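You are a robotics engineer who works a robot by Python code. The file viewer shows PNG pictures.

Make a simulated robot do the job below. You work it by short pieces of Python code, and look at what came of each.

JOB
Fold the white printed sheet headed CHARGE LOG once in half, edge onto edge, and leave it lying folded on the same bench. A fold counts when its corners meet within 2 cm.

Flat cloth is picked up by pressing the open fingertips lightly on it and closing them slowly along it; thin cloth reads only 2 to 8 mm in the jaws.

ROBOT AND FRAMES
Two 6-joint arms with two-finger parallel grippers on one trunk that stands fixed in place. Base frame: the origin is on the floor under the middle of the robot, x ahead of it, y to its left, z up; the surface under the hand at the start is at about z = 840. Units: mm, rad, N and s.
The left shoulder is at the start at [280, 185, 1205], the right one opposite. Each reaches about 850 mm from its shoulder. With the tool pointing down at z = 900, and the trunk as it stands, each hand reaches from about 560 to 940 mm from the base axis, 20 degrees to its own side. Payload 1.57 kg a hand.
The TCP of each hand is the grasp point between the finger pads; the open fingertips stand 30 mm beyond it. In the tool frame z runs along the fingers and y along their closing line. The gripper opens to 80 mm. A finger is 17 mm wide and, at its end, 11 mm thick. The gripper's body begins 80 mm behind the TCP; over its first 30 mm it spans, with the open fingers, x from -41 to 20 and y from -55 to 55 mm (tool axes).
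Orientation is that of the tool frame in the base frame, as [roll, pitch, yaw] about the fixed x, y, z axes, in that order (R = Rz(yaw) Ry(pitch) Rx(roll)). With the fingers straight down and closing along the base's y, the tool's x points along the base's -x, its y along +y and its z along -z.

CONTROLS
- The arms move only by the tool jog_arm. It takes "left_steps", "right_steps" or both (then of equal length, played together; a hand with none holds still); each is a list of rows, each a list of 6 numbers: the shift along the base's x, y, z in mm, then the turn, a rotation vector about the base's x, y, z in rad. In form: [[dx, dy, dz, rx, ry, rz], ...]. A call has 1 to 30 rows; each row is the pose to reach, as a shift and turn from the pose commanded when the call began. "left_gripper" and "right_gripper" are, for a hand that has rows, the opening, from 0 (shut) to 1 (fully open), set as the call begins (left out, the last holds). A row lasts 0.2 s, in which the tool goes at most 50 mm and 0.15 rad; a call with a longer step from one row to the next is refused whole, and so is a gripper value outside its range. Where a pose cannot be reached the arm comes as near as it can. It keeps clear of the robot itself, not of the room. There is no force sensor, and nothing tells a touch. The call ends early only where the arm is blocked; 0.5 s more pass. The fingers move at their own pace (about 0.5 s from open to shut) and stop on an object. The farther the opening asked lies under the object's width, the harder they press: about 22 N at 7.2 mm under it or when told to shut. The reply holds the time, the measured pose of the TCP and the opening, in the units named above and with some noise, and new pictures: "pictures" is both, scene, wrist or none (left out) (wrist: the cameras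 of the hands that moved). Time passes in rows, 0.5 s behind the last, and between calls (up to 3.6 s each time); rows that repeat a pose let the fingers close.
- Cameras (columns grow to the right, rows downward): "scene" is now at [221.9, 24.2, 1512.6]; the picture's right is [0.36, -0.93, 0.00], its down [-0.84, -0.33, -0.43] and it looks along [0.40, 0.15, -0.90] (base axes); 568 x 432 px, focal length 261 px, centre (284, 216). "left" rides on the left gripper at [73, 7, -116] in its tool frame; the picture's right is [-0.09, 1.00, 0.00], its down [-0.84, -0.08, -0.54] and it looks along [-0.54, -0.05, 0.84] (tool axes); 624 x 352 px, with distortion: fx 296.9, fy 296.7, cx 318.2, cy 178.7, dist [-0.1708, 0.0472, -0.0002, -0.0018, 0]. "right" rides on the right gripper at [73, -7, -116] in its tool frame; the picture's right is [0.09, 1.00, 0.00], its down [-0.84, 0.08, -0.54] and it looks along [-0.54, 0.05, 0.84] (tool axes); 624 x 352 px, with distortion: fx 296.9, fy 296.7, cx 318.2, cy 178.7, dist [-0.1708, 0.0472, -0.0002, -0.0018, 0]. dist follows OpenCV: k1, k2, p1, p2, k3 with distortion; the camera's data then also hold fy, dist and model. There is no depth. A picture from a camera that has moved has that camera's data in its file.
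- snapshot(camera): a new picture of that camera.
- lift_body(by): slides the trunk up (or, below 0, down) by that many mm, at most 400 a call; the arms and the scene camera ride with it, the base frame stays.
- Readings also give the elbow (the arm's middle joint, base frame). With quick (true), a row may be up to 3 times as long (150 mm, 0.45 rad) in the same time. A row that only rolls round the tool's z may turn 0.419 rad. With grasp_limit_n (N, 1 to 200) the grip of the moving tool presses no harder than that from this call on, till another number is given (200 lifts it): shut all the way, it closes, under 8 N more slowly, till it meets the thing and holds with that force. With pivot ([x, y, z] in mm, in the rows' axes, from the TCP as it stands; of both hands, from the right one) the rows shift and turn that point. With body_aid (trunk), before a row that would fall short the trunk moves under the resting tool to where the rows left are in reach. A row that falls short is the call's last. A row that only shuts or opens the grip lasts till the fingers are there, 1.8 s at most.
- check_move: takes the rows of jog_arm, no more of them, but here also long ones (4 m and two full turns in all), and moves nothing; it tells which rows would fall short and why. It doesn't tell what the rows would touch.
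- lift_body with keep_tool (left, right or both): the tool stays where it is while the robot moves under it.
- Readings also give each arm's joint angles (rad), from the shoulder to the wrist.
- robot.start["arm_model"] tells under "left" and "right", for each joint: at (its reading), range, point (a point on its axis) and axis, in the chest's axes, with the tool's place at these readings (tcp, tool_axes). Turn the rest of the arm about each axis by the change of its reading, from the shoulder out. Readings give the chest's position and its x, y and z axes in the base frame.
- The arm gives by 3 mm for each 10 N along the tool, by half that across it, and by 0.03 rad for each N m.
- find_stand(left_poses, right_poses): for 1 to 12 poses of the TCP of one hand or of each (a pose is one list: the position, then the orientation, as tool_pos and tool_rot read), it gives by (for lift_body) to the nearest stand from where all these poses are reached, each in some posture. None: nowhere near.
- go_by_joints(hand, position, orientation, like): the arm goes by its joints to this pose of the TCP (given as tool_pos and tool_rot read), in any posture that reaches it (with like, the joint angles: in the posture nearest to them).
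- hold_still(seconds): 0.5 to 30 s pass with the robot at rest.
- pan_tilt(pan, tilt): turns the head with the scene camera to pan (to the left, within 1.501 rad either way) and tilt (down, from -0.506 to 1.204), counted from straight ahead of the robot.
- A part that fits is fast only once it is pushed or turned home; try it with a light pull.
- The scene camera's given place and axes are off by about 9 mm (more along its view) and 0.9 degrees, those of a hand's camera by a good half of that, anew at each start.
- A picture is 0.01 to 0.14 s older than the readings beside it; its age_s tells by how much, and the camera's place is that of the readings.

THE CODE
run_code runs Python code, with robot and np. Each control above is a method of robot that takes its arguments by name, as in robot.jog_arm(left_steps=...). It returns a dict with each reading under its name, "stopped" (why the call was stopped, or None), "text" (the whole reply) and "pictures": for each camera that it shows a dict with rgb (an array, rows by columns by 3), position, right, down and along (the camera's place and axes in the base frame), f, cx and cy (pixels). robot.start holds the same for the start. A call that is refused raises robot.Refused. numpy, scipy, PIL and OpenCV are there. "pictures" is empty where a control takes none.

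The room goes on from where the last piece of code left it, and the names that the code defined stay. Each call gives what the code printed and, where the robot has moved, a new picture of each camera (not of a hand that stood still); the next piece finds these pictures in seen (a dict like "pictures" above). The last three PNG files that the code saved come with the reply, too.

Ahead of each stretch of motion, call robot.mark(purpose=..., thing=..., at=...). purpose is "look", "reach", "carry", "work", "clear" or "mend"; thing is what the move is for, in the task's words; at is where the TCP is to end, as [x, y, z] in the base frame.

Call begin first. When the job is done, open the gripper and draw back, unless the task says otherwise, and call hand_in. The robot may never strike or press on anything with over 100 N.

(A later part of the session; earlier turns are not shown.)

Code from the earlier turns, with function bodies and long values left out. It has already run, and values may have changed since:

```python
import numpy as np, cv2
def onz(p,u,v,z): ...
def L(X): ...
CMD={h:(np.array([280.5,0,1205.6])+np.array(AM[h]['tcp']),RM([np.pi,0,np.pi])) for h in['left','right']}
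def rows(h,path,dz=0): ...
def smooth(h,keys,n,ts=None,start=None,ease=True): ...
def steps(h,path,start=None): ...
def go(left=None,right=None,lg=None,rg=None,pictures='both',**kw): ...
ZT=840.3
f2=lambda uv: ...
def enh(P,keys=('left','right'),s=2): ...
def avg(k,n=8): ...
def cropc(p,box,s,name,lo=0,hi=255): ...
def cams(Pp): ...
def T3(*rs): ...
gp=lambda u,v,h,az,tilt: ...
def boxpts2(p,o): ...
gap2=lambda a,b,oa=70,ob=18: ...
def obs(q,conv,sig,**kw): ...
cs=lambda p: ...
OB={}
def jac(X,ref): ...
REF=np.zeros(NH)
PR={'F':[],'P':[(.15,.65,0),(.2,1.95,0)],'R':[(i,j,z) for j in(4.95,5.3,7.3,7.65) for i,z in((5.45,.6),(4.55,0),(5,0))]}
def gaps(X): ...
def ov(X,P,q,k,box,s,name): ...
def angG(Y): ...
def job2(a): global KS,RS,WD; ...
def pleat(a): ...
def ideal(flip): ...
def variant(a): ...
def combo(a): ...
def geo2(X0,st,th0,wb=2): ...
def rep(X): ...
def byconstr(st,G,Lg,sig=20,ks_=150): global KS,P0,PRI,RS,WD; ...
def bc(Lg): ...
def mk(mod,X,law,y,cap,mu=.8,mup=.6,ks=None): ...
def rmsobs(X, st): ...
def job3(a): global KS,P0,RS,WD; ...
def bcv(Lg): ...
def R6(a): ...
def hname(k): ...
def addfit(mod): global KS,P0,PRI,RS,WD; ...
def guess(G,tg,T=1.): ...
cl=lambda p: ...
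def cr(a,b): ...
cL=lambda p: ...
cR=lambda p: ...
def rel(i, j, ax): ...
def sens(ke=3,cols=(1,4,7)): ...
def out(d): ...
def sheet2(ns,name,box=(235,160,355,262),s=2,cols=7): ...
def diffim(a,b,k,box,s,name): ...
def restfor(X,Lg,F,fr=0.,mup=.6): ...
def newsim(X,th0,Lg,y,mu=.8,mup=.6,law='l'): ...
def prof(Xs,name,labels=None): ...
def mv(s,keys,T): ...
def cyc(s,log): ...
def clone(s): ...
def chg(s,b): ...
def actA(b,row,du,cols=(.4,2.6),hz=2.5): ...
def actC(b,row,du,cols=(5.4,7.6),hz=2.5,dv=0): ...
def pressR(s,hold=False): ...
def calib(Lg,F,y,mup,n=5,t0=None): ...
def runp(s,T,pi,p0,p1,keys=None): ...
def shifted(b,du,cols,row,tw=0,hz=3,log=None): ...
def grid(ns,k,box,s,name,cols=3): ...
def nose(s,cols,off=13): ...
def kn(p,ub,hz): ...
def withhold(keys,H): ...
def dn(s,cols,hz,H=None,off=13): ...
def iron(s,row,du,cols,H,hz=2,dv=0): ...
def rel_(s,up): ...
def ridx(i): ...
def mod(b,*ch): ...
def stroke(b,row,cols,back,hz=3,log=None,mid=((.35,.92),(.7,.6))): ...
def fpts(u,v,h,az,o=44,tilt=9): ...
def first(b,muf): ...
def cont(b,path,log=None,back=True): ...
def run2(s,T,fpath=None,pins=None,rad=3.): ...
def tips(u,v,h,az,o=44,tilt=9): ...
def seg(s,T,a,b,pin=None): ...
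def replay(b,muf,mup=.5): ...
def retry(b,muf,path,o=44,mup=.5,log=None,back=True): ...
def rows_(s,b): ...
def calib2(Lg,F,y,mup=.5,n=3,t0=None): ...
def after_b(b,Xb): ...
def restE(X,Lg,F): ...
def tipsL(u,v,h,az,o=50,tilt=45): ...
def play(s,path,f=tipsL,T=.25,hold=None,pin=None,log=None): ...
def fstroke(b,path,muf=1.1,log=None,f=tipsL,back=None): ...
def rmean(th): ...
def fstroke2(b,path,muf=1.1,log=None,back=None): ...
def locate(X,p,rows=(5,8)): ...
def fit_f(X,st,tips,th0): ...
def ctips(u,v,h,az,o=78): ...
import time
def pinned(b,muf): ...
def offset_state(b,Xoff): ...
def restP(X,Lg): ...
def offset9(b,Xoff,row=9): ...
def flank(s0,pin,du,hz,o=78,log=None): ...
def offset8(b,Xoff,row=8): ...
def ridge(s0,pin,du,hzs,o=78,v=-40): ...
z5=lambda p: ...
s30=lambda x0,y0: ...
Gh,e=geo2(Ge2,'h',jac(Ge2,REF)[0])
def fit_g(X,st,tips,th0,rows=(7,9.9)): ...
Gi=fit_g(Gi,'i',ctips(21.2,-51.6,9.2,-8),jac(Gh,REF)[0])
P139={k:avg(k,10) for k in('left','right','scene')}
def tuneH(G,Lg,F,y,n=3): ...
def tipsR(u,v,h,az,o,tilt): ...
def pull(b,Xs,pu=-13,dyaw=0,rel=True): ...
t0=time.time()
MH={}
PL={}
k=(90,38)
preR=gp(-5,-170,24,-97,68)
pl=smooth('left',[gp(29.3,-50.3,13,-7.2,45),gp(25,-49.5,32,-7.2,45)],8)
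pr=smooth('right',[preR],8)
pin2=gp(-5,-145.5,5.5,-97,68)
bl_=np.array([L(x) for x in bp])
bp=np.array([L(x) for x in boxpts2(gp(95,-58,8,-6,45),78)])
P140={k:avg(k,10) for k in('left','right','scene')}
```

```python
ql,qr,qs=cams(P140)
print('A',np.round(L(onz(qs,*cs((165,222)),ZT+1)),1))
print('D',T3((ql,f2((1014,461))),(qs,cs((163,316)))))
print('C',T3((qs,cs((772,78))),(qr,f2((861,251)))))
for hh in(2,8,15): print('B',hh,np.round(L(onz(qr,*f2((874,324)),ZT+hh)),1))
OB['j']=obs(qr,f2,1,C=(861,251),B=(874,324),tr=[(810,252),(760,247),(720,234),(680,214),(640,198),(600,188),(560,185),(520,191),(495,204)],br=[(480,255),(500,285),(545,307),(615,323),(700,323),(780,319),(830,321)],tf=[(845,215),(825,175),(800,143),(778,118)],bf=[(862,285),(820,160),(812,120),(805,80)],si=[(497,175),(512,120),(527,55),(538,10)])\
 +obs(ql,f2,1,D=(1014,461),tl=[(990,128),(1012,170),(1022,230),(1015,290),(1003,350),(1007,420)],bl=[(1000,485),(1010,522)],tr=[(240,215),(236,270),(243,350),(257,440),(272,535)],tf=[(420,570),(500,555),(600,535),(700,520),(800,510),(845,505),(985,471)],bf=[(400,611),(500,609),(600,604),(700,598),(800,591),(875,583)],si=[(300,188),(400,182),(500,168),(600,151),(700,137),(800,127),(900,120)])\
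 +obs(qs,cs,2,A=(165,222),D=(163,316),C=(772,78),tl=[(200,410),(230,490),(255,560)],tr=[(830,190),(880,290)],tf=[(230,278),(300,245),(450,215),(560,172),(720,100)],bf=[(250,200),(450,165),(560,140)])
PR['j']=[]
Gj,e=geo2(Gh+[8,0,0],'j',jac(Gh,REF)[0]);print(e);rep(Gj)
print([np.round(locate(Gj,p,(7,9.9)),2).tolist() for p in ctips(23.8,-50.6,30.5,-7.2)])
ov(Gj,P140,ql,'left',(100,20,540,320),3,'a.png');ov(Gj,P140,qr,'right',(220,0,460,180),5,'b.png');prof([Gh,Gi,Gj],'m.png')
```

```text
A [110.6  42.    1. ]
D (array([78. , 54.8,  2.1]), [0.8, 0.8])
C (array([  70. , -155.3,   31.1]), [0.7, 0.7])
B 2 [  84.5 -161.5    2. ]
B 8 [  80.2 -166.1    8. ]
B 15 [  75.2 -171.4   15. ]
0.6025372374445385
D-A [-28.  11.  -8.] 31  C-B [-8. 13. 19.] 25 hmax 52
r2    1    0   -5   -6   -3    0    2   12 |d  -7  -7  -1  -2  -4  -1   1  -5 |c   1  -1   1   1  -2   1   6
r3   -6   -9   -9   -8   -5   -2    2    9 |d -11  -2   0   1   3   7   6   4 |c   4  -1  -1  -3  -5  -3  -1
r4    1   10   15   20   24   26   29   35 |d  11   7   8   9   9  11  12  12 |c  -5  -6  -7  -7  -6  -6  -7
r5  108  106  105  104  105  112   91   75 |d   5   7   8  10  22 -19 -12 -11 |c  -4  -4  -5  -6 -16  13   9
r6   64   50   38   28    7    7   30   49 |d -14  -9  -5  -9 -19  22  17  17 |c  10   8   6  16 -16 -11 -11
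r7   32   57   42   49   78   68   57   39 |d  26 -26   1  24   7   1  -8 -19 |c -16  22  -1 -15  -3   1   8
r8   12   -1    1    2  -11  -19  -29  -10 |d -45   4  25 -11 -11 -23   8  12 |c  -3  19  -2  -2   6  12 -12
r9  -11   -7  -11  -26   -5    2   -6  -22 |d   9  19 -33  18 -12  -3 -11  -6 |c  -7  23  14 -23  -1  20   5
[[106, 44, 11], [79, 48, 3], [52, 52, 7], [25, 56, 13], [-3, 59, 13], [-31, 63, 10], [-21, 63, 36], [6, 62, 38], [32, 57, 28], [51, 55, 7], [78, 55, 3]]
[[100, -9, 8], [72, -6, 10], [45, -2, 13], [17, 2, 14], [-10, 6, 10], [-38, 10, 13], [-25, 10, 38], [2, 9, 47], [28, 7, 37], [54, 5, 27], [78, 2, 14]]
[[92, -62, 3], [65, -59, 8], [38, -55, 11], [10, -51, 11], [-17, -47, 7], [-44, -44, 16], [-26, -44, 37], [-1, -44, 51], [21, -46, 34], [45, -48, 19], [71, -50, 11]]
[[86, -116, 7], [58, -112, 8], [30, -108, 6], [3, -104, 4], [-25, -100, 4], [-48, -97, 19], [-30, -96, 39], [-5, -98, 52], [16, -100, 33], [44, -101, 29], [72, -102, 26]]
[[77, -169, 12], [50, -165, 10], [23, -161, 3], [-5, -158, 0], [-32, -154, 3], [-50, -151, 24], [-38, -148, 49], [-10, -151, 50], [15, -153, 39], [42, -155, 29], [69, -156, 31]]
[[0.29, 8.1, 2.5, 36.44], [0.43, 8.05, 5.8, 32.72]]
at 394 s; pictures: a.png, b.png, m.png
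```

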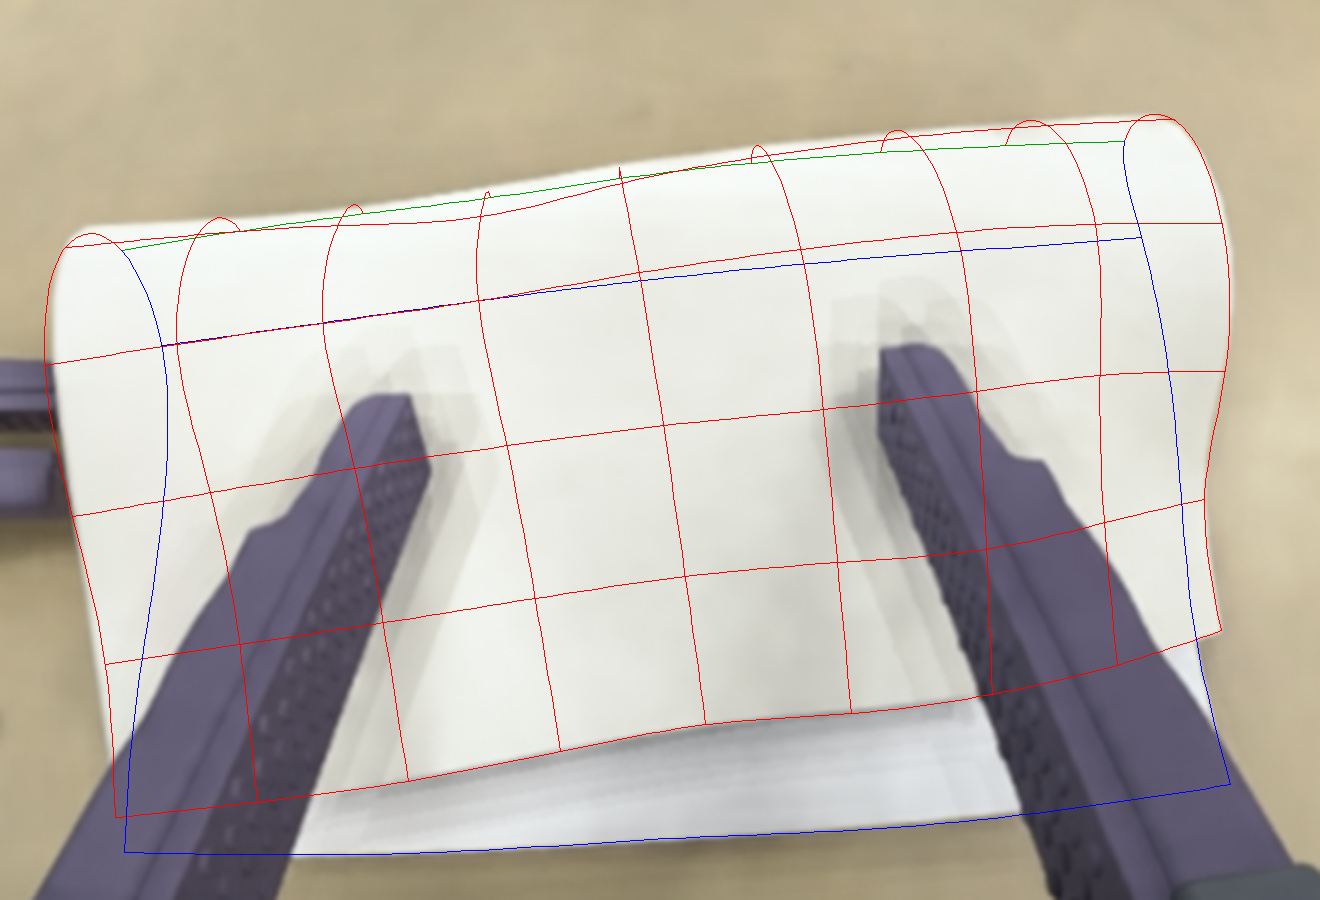

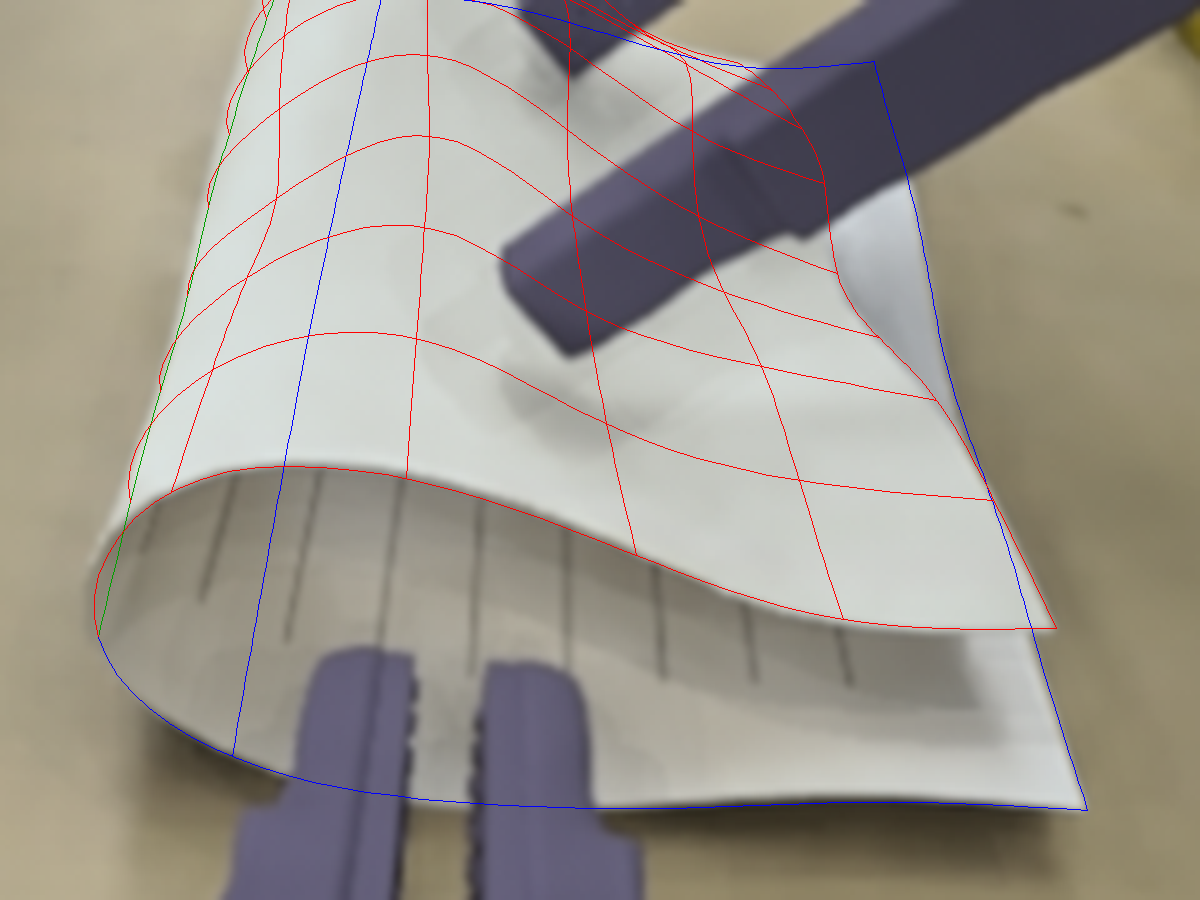

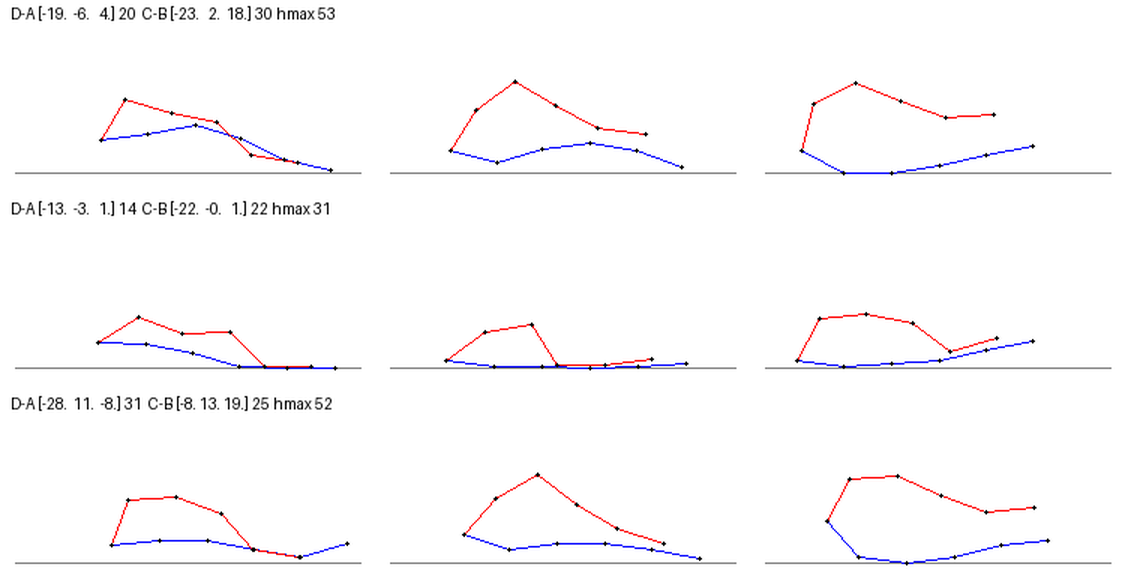

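```python
pin2=gp(-2.5,-147,5.6,-97.5,68)
pr=smooth('right',[gp(-3.5,-155,19,-97.3,68),gp(-2.8,-148,13,-97.5,68),pin2],7)
pl=[CMD['left']]*6+smooth('left',[gp(31,-50,18,-7.5,45),gp(35,-50.5,8.2,-8,45)],7)
pr+=[pin2]*6
print(steps('left',pl),steps('right',pr),min(gap2(a,b,78,11) for a,b in zip(pl,pr)))
r=go(left=pl,right=pr,rg=0.14,pictures=None)
P141={k:avg(k,10) for k in('left','right','scene')}
enh(P141);cropc(P141['scene'],(240,170,340,255),10,'scene.png')
```

```text
(np.float64(4.59833179558864), 0.0031103832660169524) (np.float64(5.693089064562218), 0.0022885612074708722) 40.8683235911221
t 396.9 stopped None chest [279.5, -0.8, 1272.9]
left tip [ 28.76 -50.31   9.24] err [-0.25 -0.7   0.99] rot err mrad [5.66 1.85 3.31] open 77.6 q [0.105, 1.431, 0.0, 1.328, 0.391, 1.136, 0.209]
right tip [  -0.97 -140.73    9.29] err [0.67 0.24 3.46] rot err mrad [ 7.93 -2.38 -1.76] open 11.3 q [-0.072, 1.791, 0.0, 0.777, 0.915, 1.527, 0.48]
at 397 s; pictures: scene, right, left, left.png, right.png, scene.png
```

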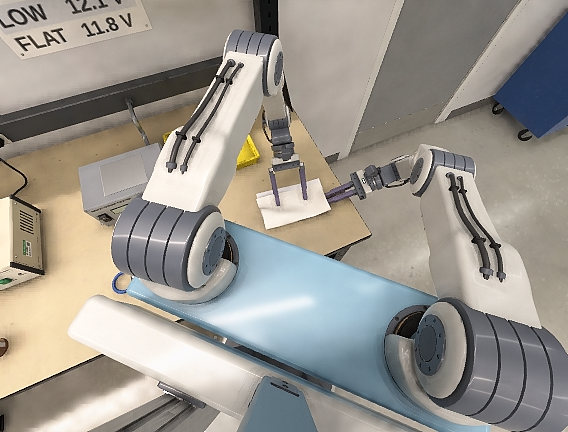

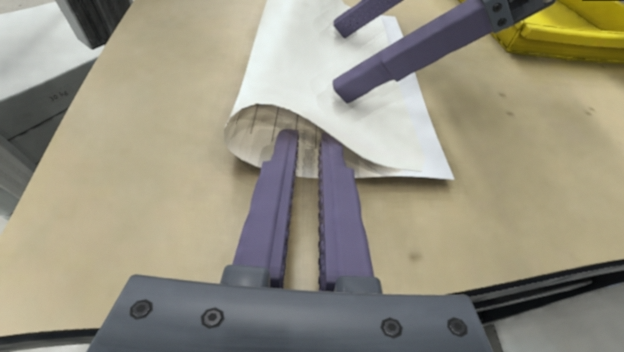

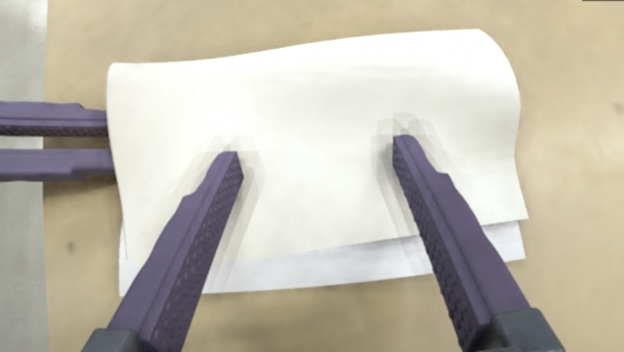

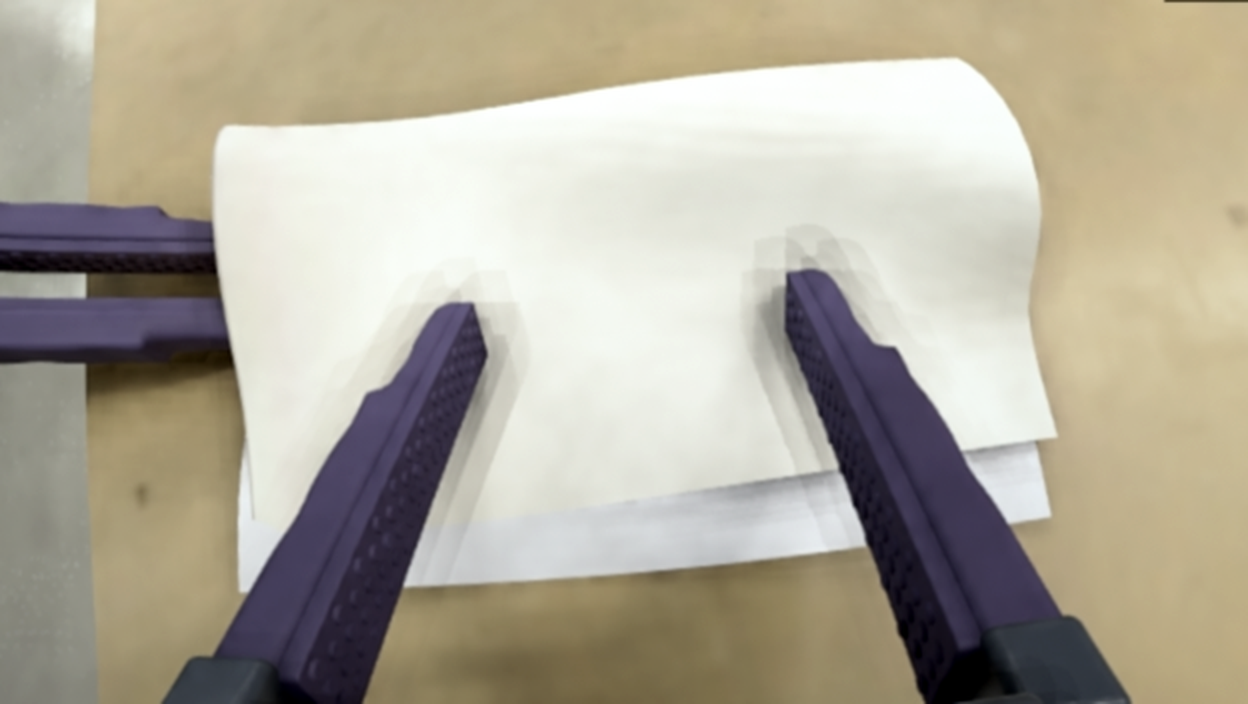

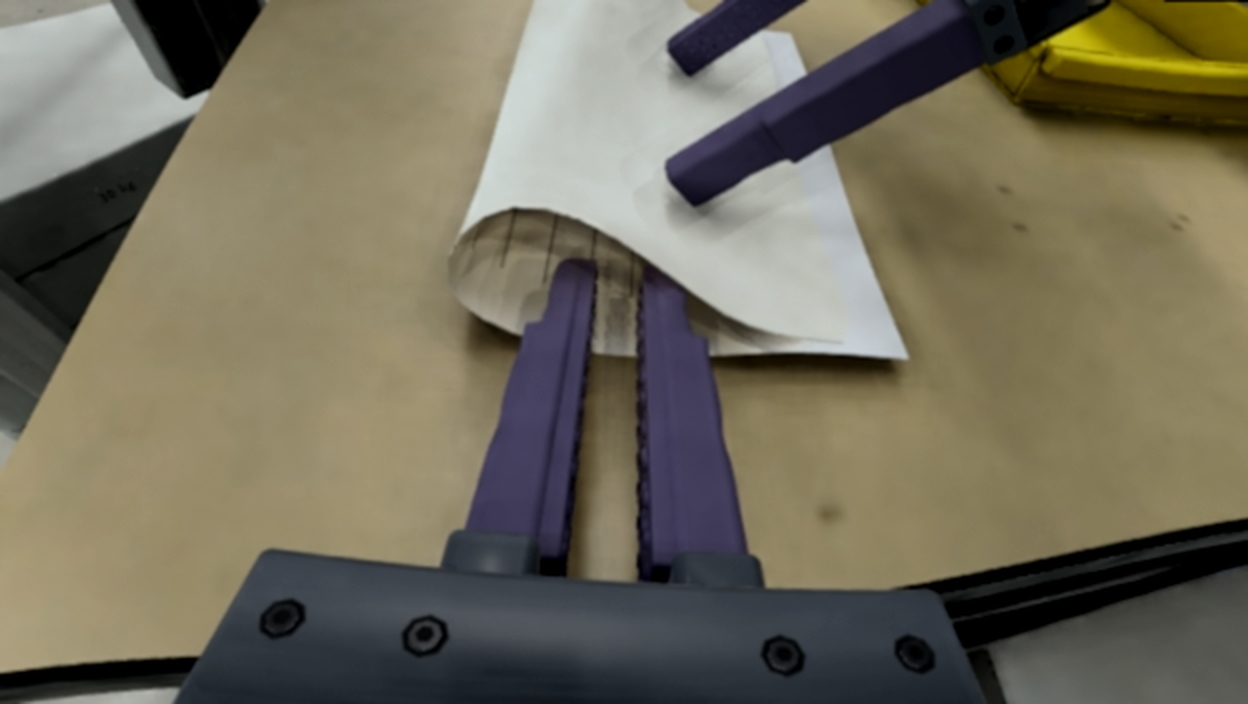

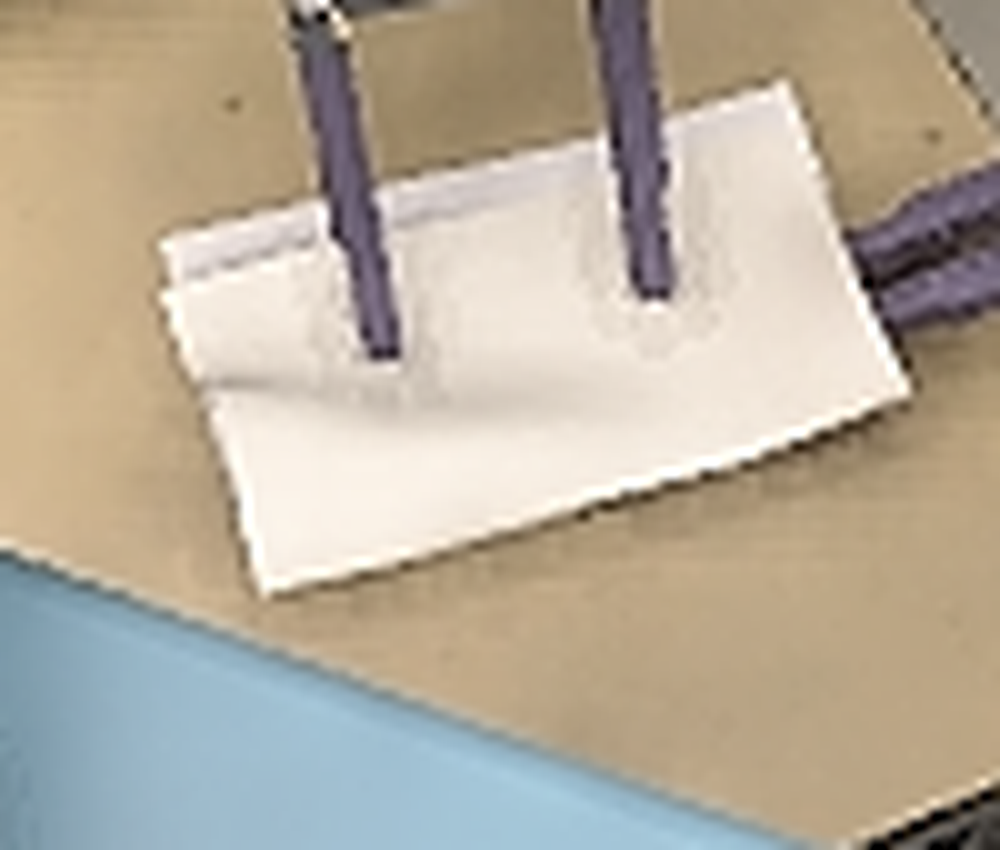

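```python
pl=smooth('left',[gp(45,-52,8.4,-8.7,45)],6)
robot.mark(purpose='work',thing='top half of the CHARGE LOG sheet',at=[float(x) for x in gp(98,-60,7.4,-12,45)[0]])
r=go(left=pl,pictures=None)
P142={k:avg(k,10) for k in('left','right','scene')}
enh(P142);cropc(P142['scene'],(240,170,340,255),10,'scene.png')
```

```text
t 398.3 stopped None chest [279.5, -0.8, 1272.9]
left tip [ 37.87 -49.89   7.81] err [-1.1   1.06 -0.71] rot err mrad [ 4.05  5.05 -2.35] open 77.6 q [0.11, 1.443, 0.0, 1.281, 0.368, 1.171, 0.211]
right tip [  -0.97 -140.73    9.29] err [0.67 0.24 3.46] rot err mrad [ 7.93 -2.38 -1.76] open 11.3 q [-0.072, 1.791, 0.0, 0.777, 0.915, 1.527, 0.48]
at 398 s; pictures: scene, left, left.png, right.png, scene.png
```

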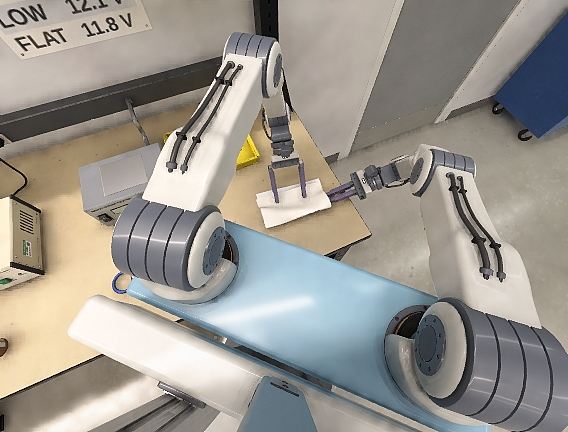

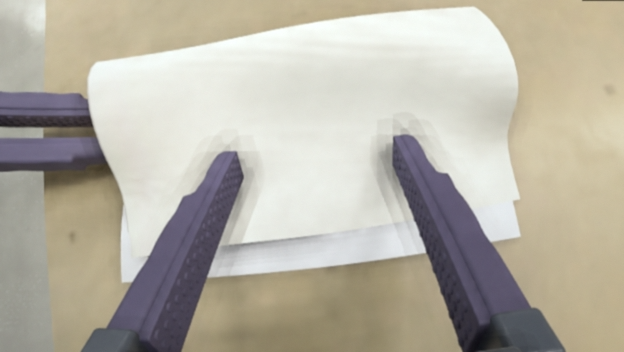

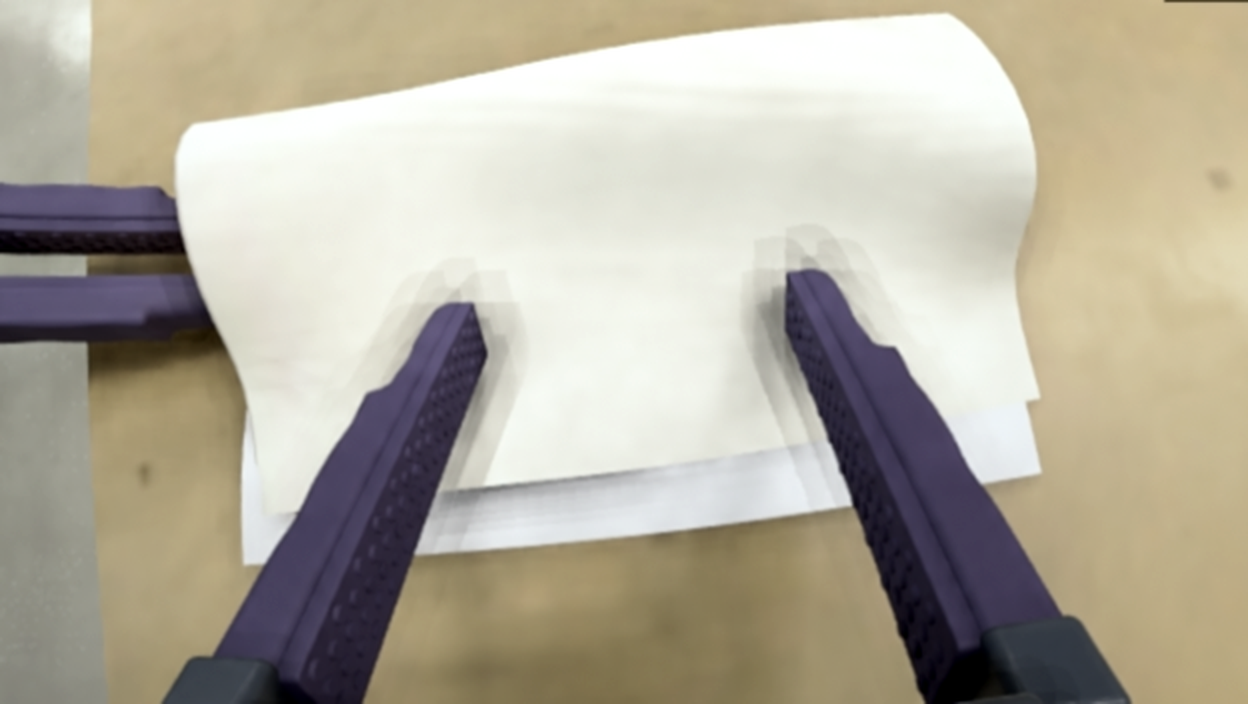

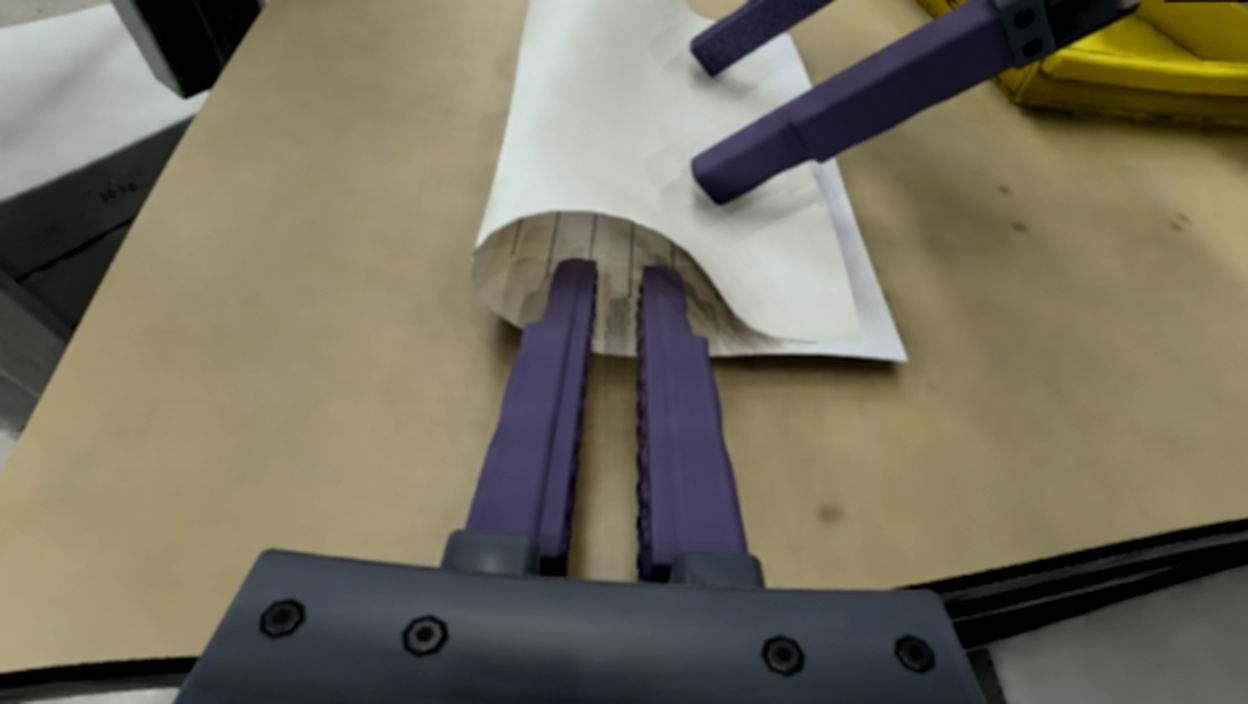

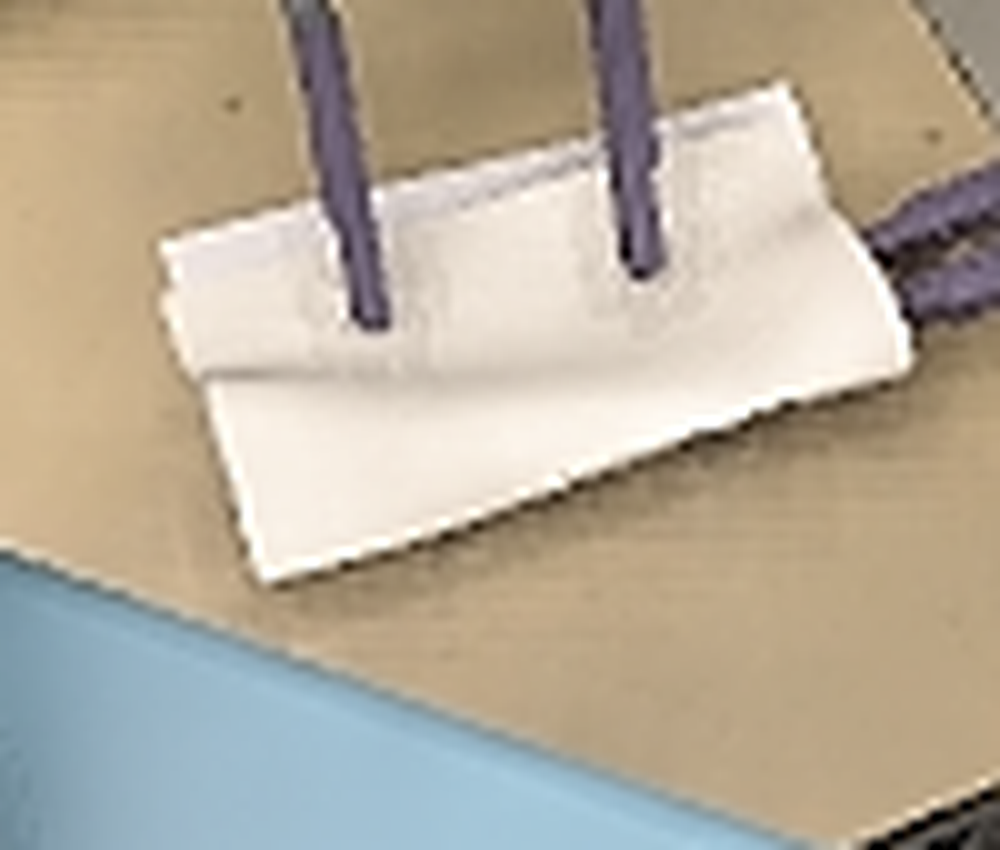

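```python
pl=smooth('left',[gp(45.5,-52,6.2,-8.7,45),gp(56,-53.6,5.8,-9.3,45)],7)
r=go(left=pl,pictures=None)
P143={k:avg(k,10) for k in('left','right','scene')}
enh(P143);cropc(P143['scene'],(240,170,340,255),10,'scene.png')
```

```text
t 400.2 stopped None chest [279.3, -0.9, 1273.0]
left tip [ 49.22 -52.01   7.21] err [-0.68  0.35  1.19] rot err mrad [ 6.3   9.71 -6.31] open 77.6 q [0.115, 1.477, 0.0, 1.201, 0.347, 1.223, 0.222]
right tip [  -0.59 -140.51    9.39] err [1.02 0.46 3.56] rot err mrad [ 7.89 -2.75 -2.69] open 11.3 q [-0.072, 1.791, 0.0, 0.777, 0.916, 1.525, 0.48]
at 400 s; pictures: scene, left, left.png, right.png, scene.png
```

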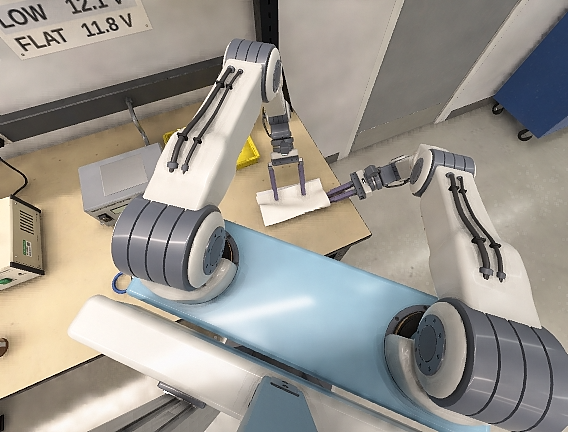

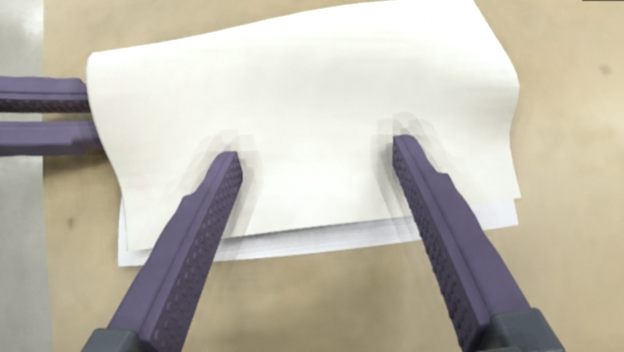

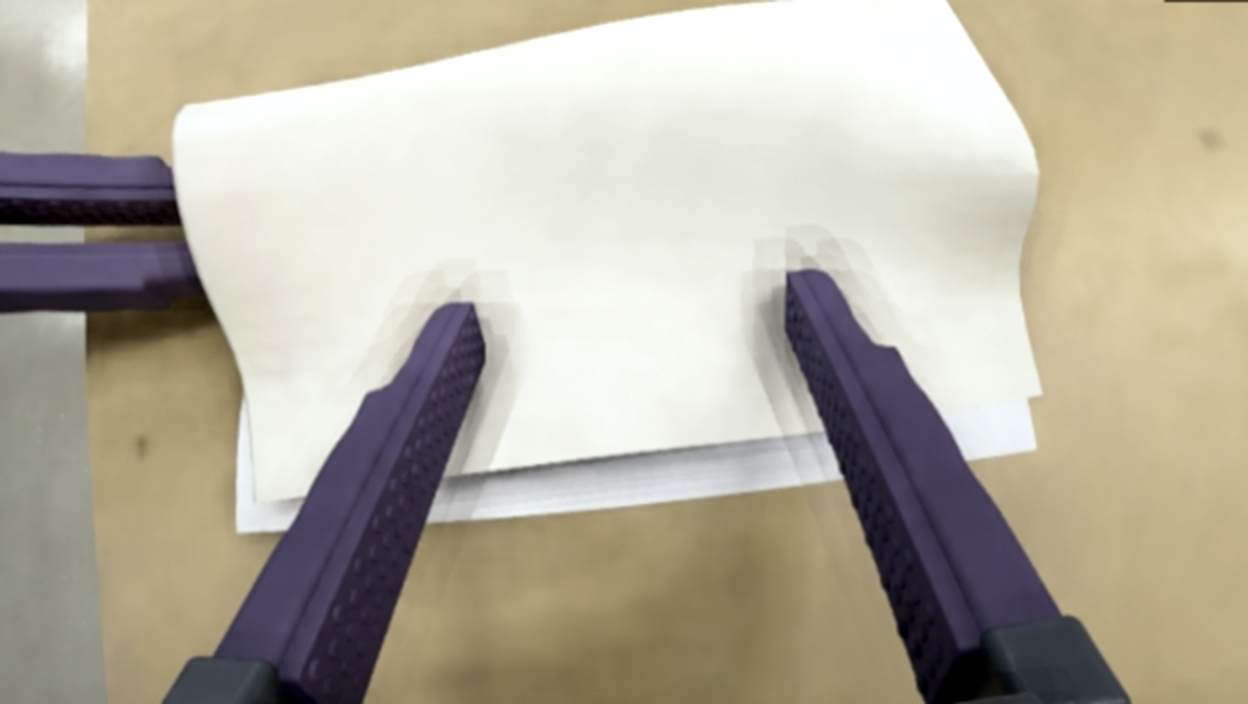

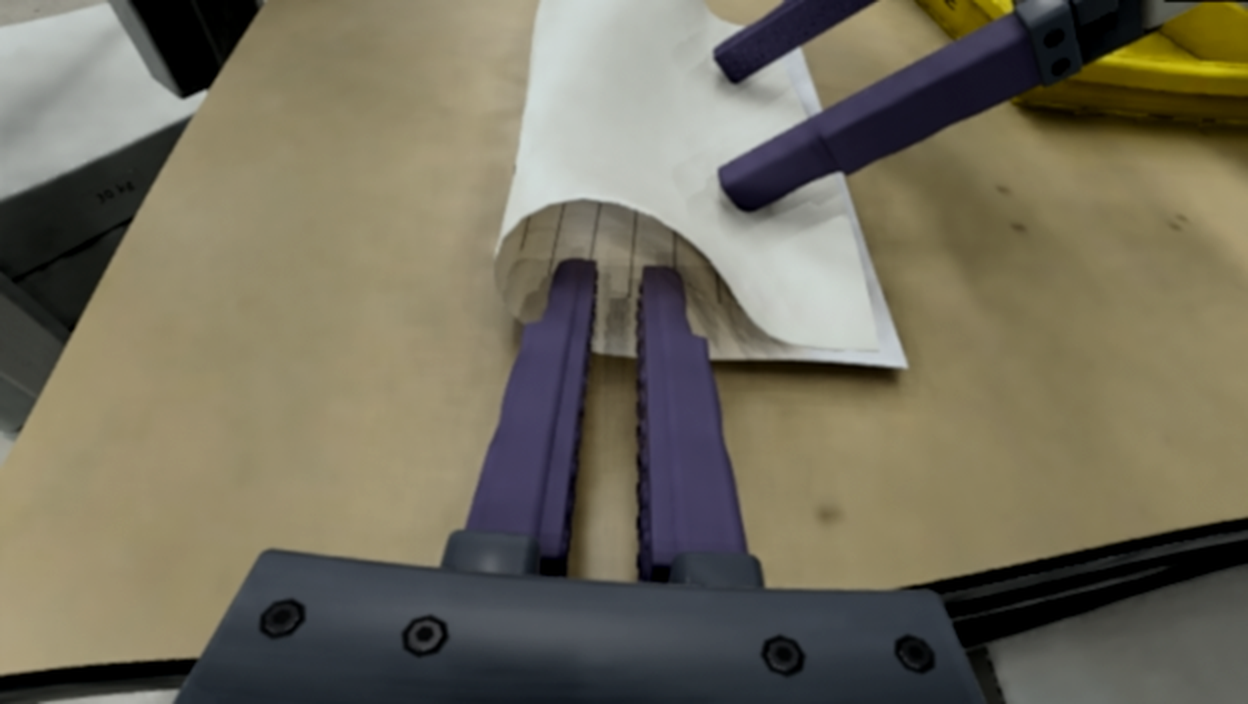

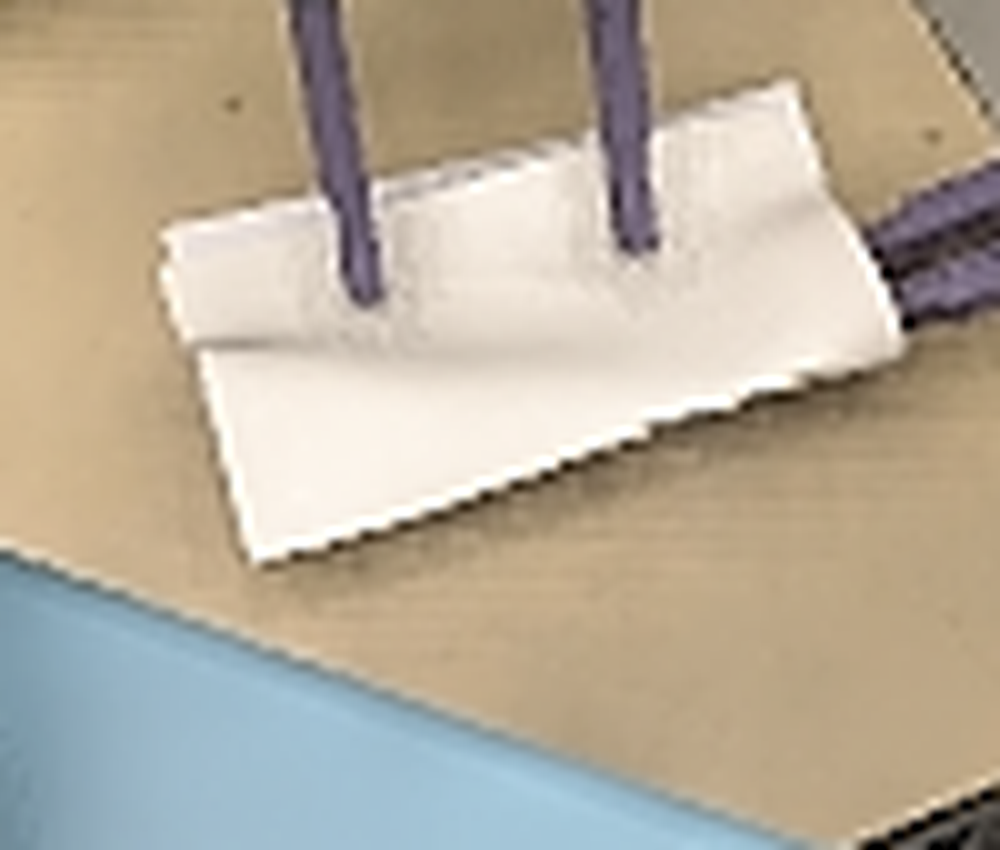

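```python
pl=smooth('left',[gp(72,-56.5,5.4,-11,45)],7)
r=go(left=pl,pictures=None)
P144={k:avg(k,10) for k in('left','right','scene')}
enh(P144);cropc(P144['scene'],(240,170,340,255),10,'scene.png')
```

```text
t 402.1 stopped None chest [279.3, -0.9, 1273.0]
left tip [ 63.23 -55.56   6.83] err [-2.75 -0.25  1.29] rot err mrad [ 1.67  6.4  -0.37] open 77.5 q [0.122, 1.51, 0.0, 1.1, 0.319, 1.288, 0.227]
right tip [  -0.53 -141.02    8.73] err [ 1.11 -0.03  2.96] rot err mrad [ 5.76 -3.59 -1.48] open 11.3 q [-0.072, 1.791, 0.0, 0.778, 0.918, 1.524, 0.478]
at 403 s; pictures: scene, left, left.png, right.png, scene.png
```

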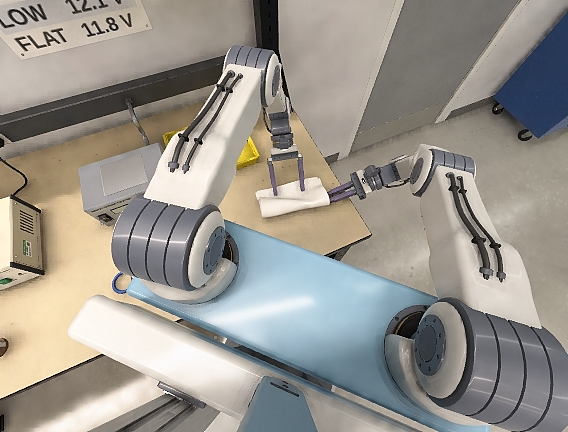

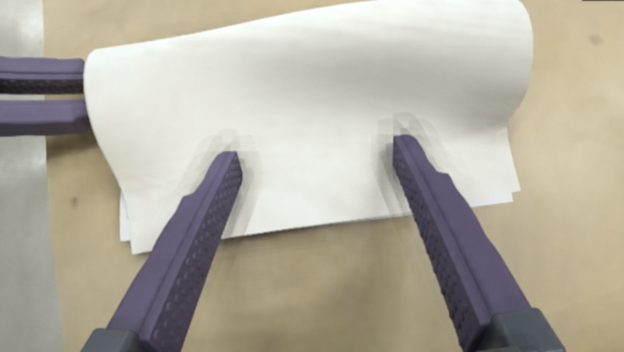

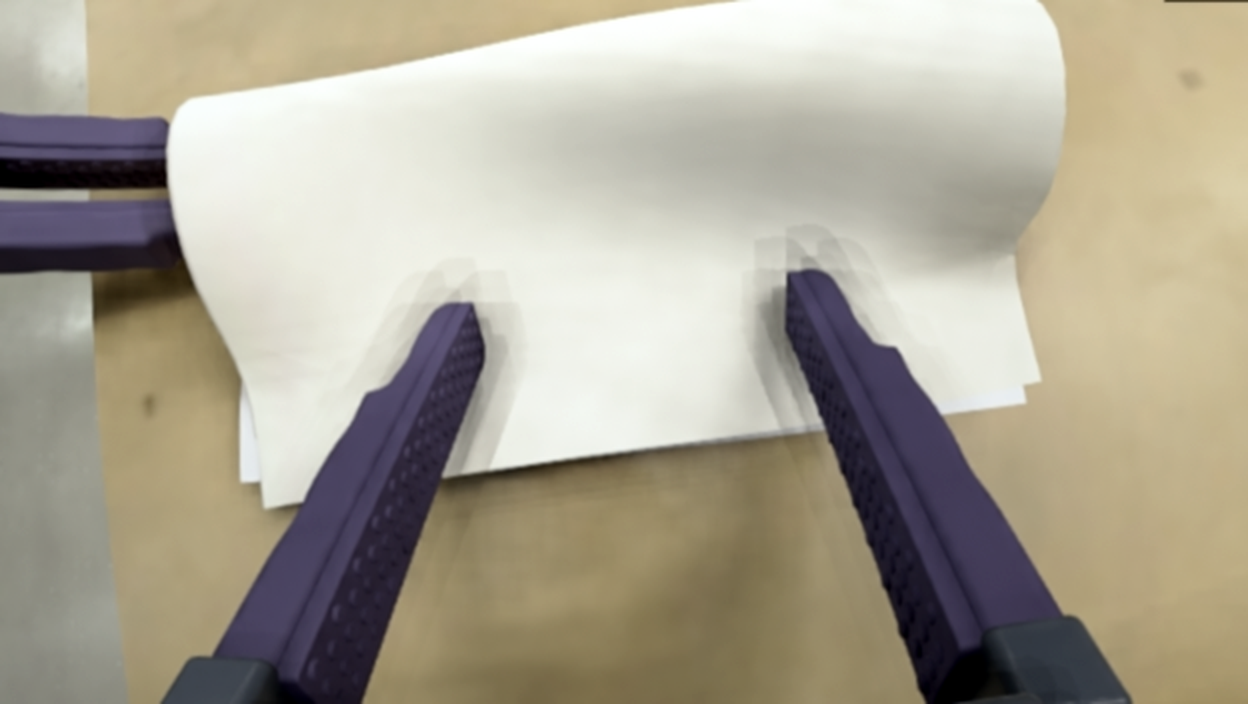

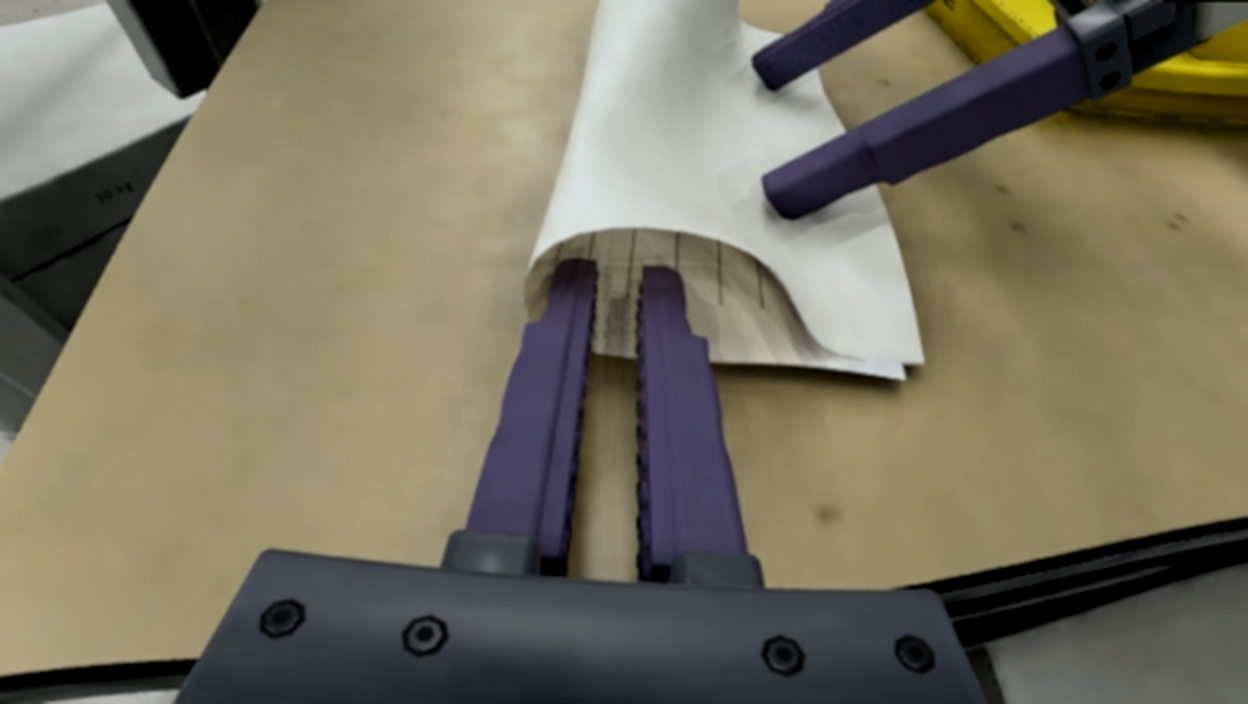

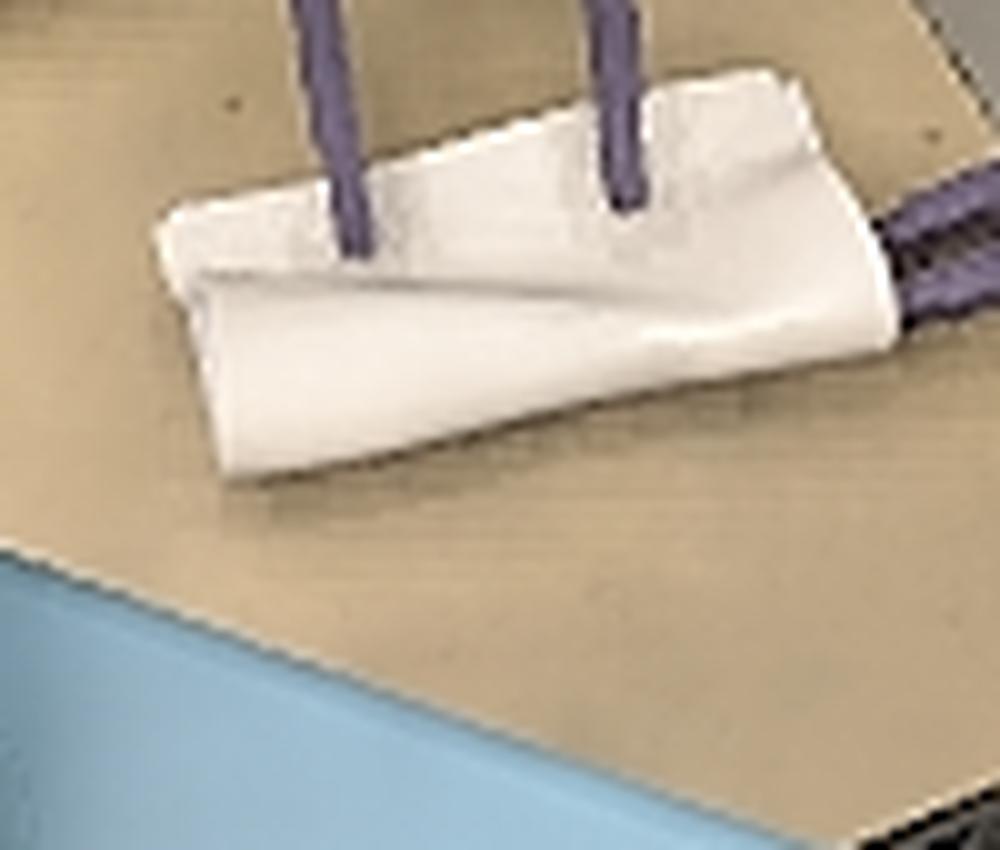

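```python
ql,qr,qs=cams(P144)
OB['k']=obs(qr,f2,1,C=(924,363),B=(906,379),tr=[(870,361),(835,355),(815,338),(797,305),(770,268),(730,244),(680,232),(630,228),(580,234),(548,248)],br=[(526,300),(615,356),(730,363),(800,367),(850,373)],tf=[(915,310),(900,250),(882,200),(840,125),(822,85)],si=[(545,220),(565,155),(585,75),(597,10),(740,10)])\
 +obs(ql,f2,1,A=(1026,403),B=(240,482),C=(264,508),D=(1042,381),tl=[(1028,320),(1016,275),(1018,240),(1045,195),(1062,140),(1066,80),(1055,25)],tr=[(175,115),(167,160),(175,230),(200,295),(232,355),(252,410)],br=[(241,400),(239,440)],tf=[(450,477),(550,462),(650,447),(750,434),(820,426),(950,399)],bf=[(810,432),(950,414)],si=[(240,92),(340,76),(440,56),(540,33),(640,14),(720,3)])\
 +obs(qs,cs,2,D=(153,235),A=(178,206),C=(772,68),B=(797,80),tl=[(175,285),(205,275),(215,370),(228,455)],tr=[(815,160),(860,205),(890,280)],si=[(300,468),(450,435),(600,398),(750,368),(850,355)])
PR['k']=[]
X=Gj.copy()
Gk,e=geo2(X,'k',jac(Gj,REF)[0]);print(e)
Gk=fit_g(Gk,'k',ctips(69.2,-56.7,7.4,-11),jac(Gj,REF)[0]);rep(Gk)
ov(Gk,P144,ql,'left',(60,0,560,280),3,'a.png');ov(Gk,P144,qs,'scene',(240,170,340,255),10,'b.png');prof([Gj,Gk],'m.png')
```

```text
4.0460411152480855
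k 4.071270492502009 [[8.9, 2.3, 1.0], [8.65, 5.6, 1.0], [1.15, 2.05, 0.0], [1.25, 5.45, 0.0]]
D-A [-1.  7. -0.] 7  C-B [11.  7. -2.] 13 hmax 57
r2    0    2   -8  -56  -43  -25   -7    7 |d  19  18 -94   0   7  18  10  -3 |c  -8   2  38  -4  -6  -6   0
r3  -19  -35   34   92   97   58   34   23 |d  -5  -8 104  15 -39 -25 -19 -12 |c   8 -56 -68 -11  34  19  10
r4   86   87   19  -21   21   40   60   74 |d  -6  -7 -40  21   2  11   9  19 |c   9  44 -30 -53  15  -1  -5
r5   73   91  153  165  178  134  109   67 |d  19  56  39  18 -54 -27 -45 -23 |c -14 -44 -13  39  17  16  34
r6   21  -18  -68  -91  -62  -36    2   39 |d   0 -35 -15  -8  11  12  31   2 |c  26   8   8  -6 -11 -25  -5
r7   58   92  101   99   99   93   70   57 |d  16  -1 -11  11   2  -4 -16 -20 |c  -6   1   9  -6  -1   7   8
r8  -36  -44  -35  -35  -47  -48  -38  -22 |d -13   3  10 -15  -4  -2   4  11 |c   3  -9   9   7  -1  -5 -10
r9  -35  -36  -45  -37  -32  -44  -53  -51 |d   1  -2  -3   3 -21  -9  14  15 |c   5   0  -1   2  13   4 -12
[[115, 39, 0], [87, 42, 0], [59, 45, 4], [31, 47, 9], [3, 46, 12], [2, 51, 40], [28, 52, 50], [56, 52, 45], [66, 51, 19], [86, 48, 0], [114, 46, 0]]
[[109, -15, 0], [81, -12, -1], [56, -9, 9], [33, -5, 25], [6, -7, 25], [0, -2, 51], [25, 1, 38], [53, -2, 44], [58, -3, 17], [80, -5, 0], [108, -8, 0]]
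[[102, -69, 0], [74, -64, -1], [51, -60, 14], [27, -50, 3], [21, -53, 30], [11, -55, 56], [22, -52, 31], [46, -56, 43], [51, -56, 16], [74, -59, 0], [102, -62, 1]]
[[92, -122, 0], [64, -117, -1], [38, -110, 2], [11, -102, -1], [-10, -95, 15], [-16, -98, 42], [10, -104, 35], [37, -109, 41], [43, -109, 13], [67, -112, 0], [93, -115, 10]]
[[79, -175, 5], [51, -169, 3], [24, -162, 0], [-3, -154, 0], [-29, -145, 6], [-26, -150, 33], [-2, -154, 48], [25, -160, 43], [41, -163, 20], [62, -166, 3], [90, -168, 3]]
at 403 s; pictures: a.png, b.png, m.png
```

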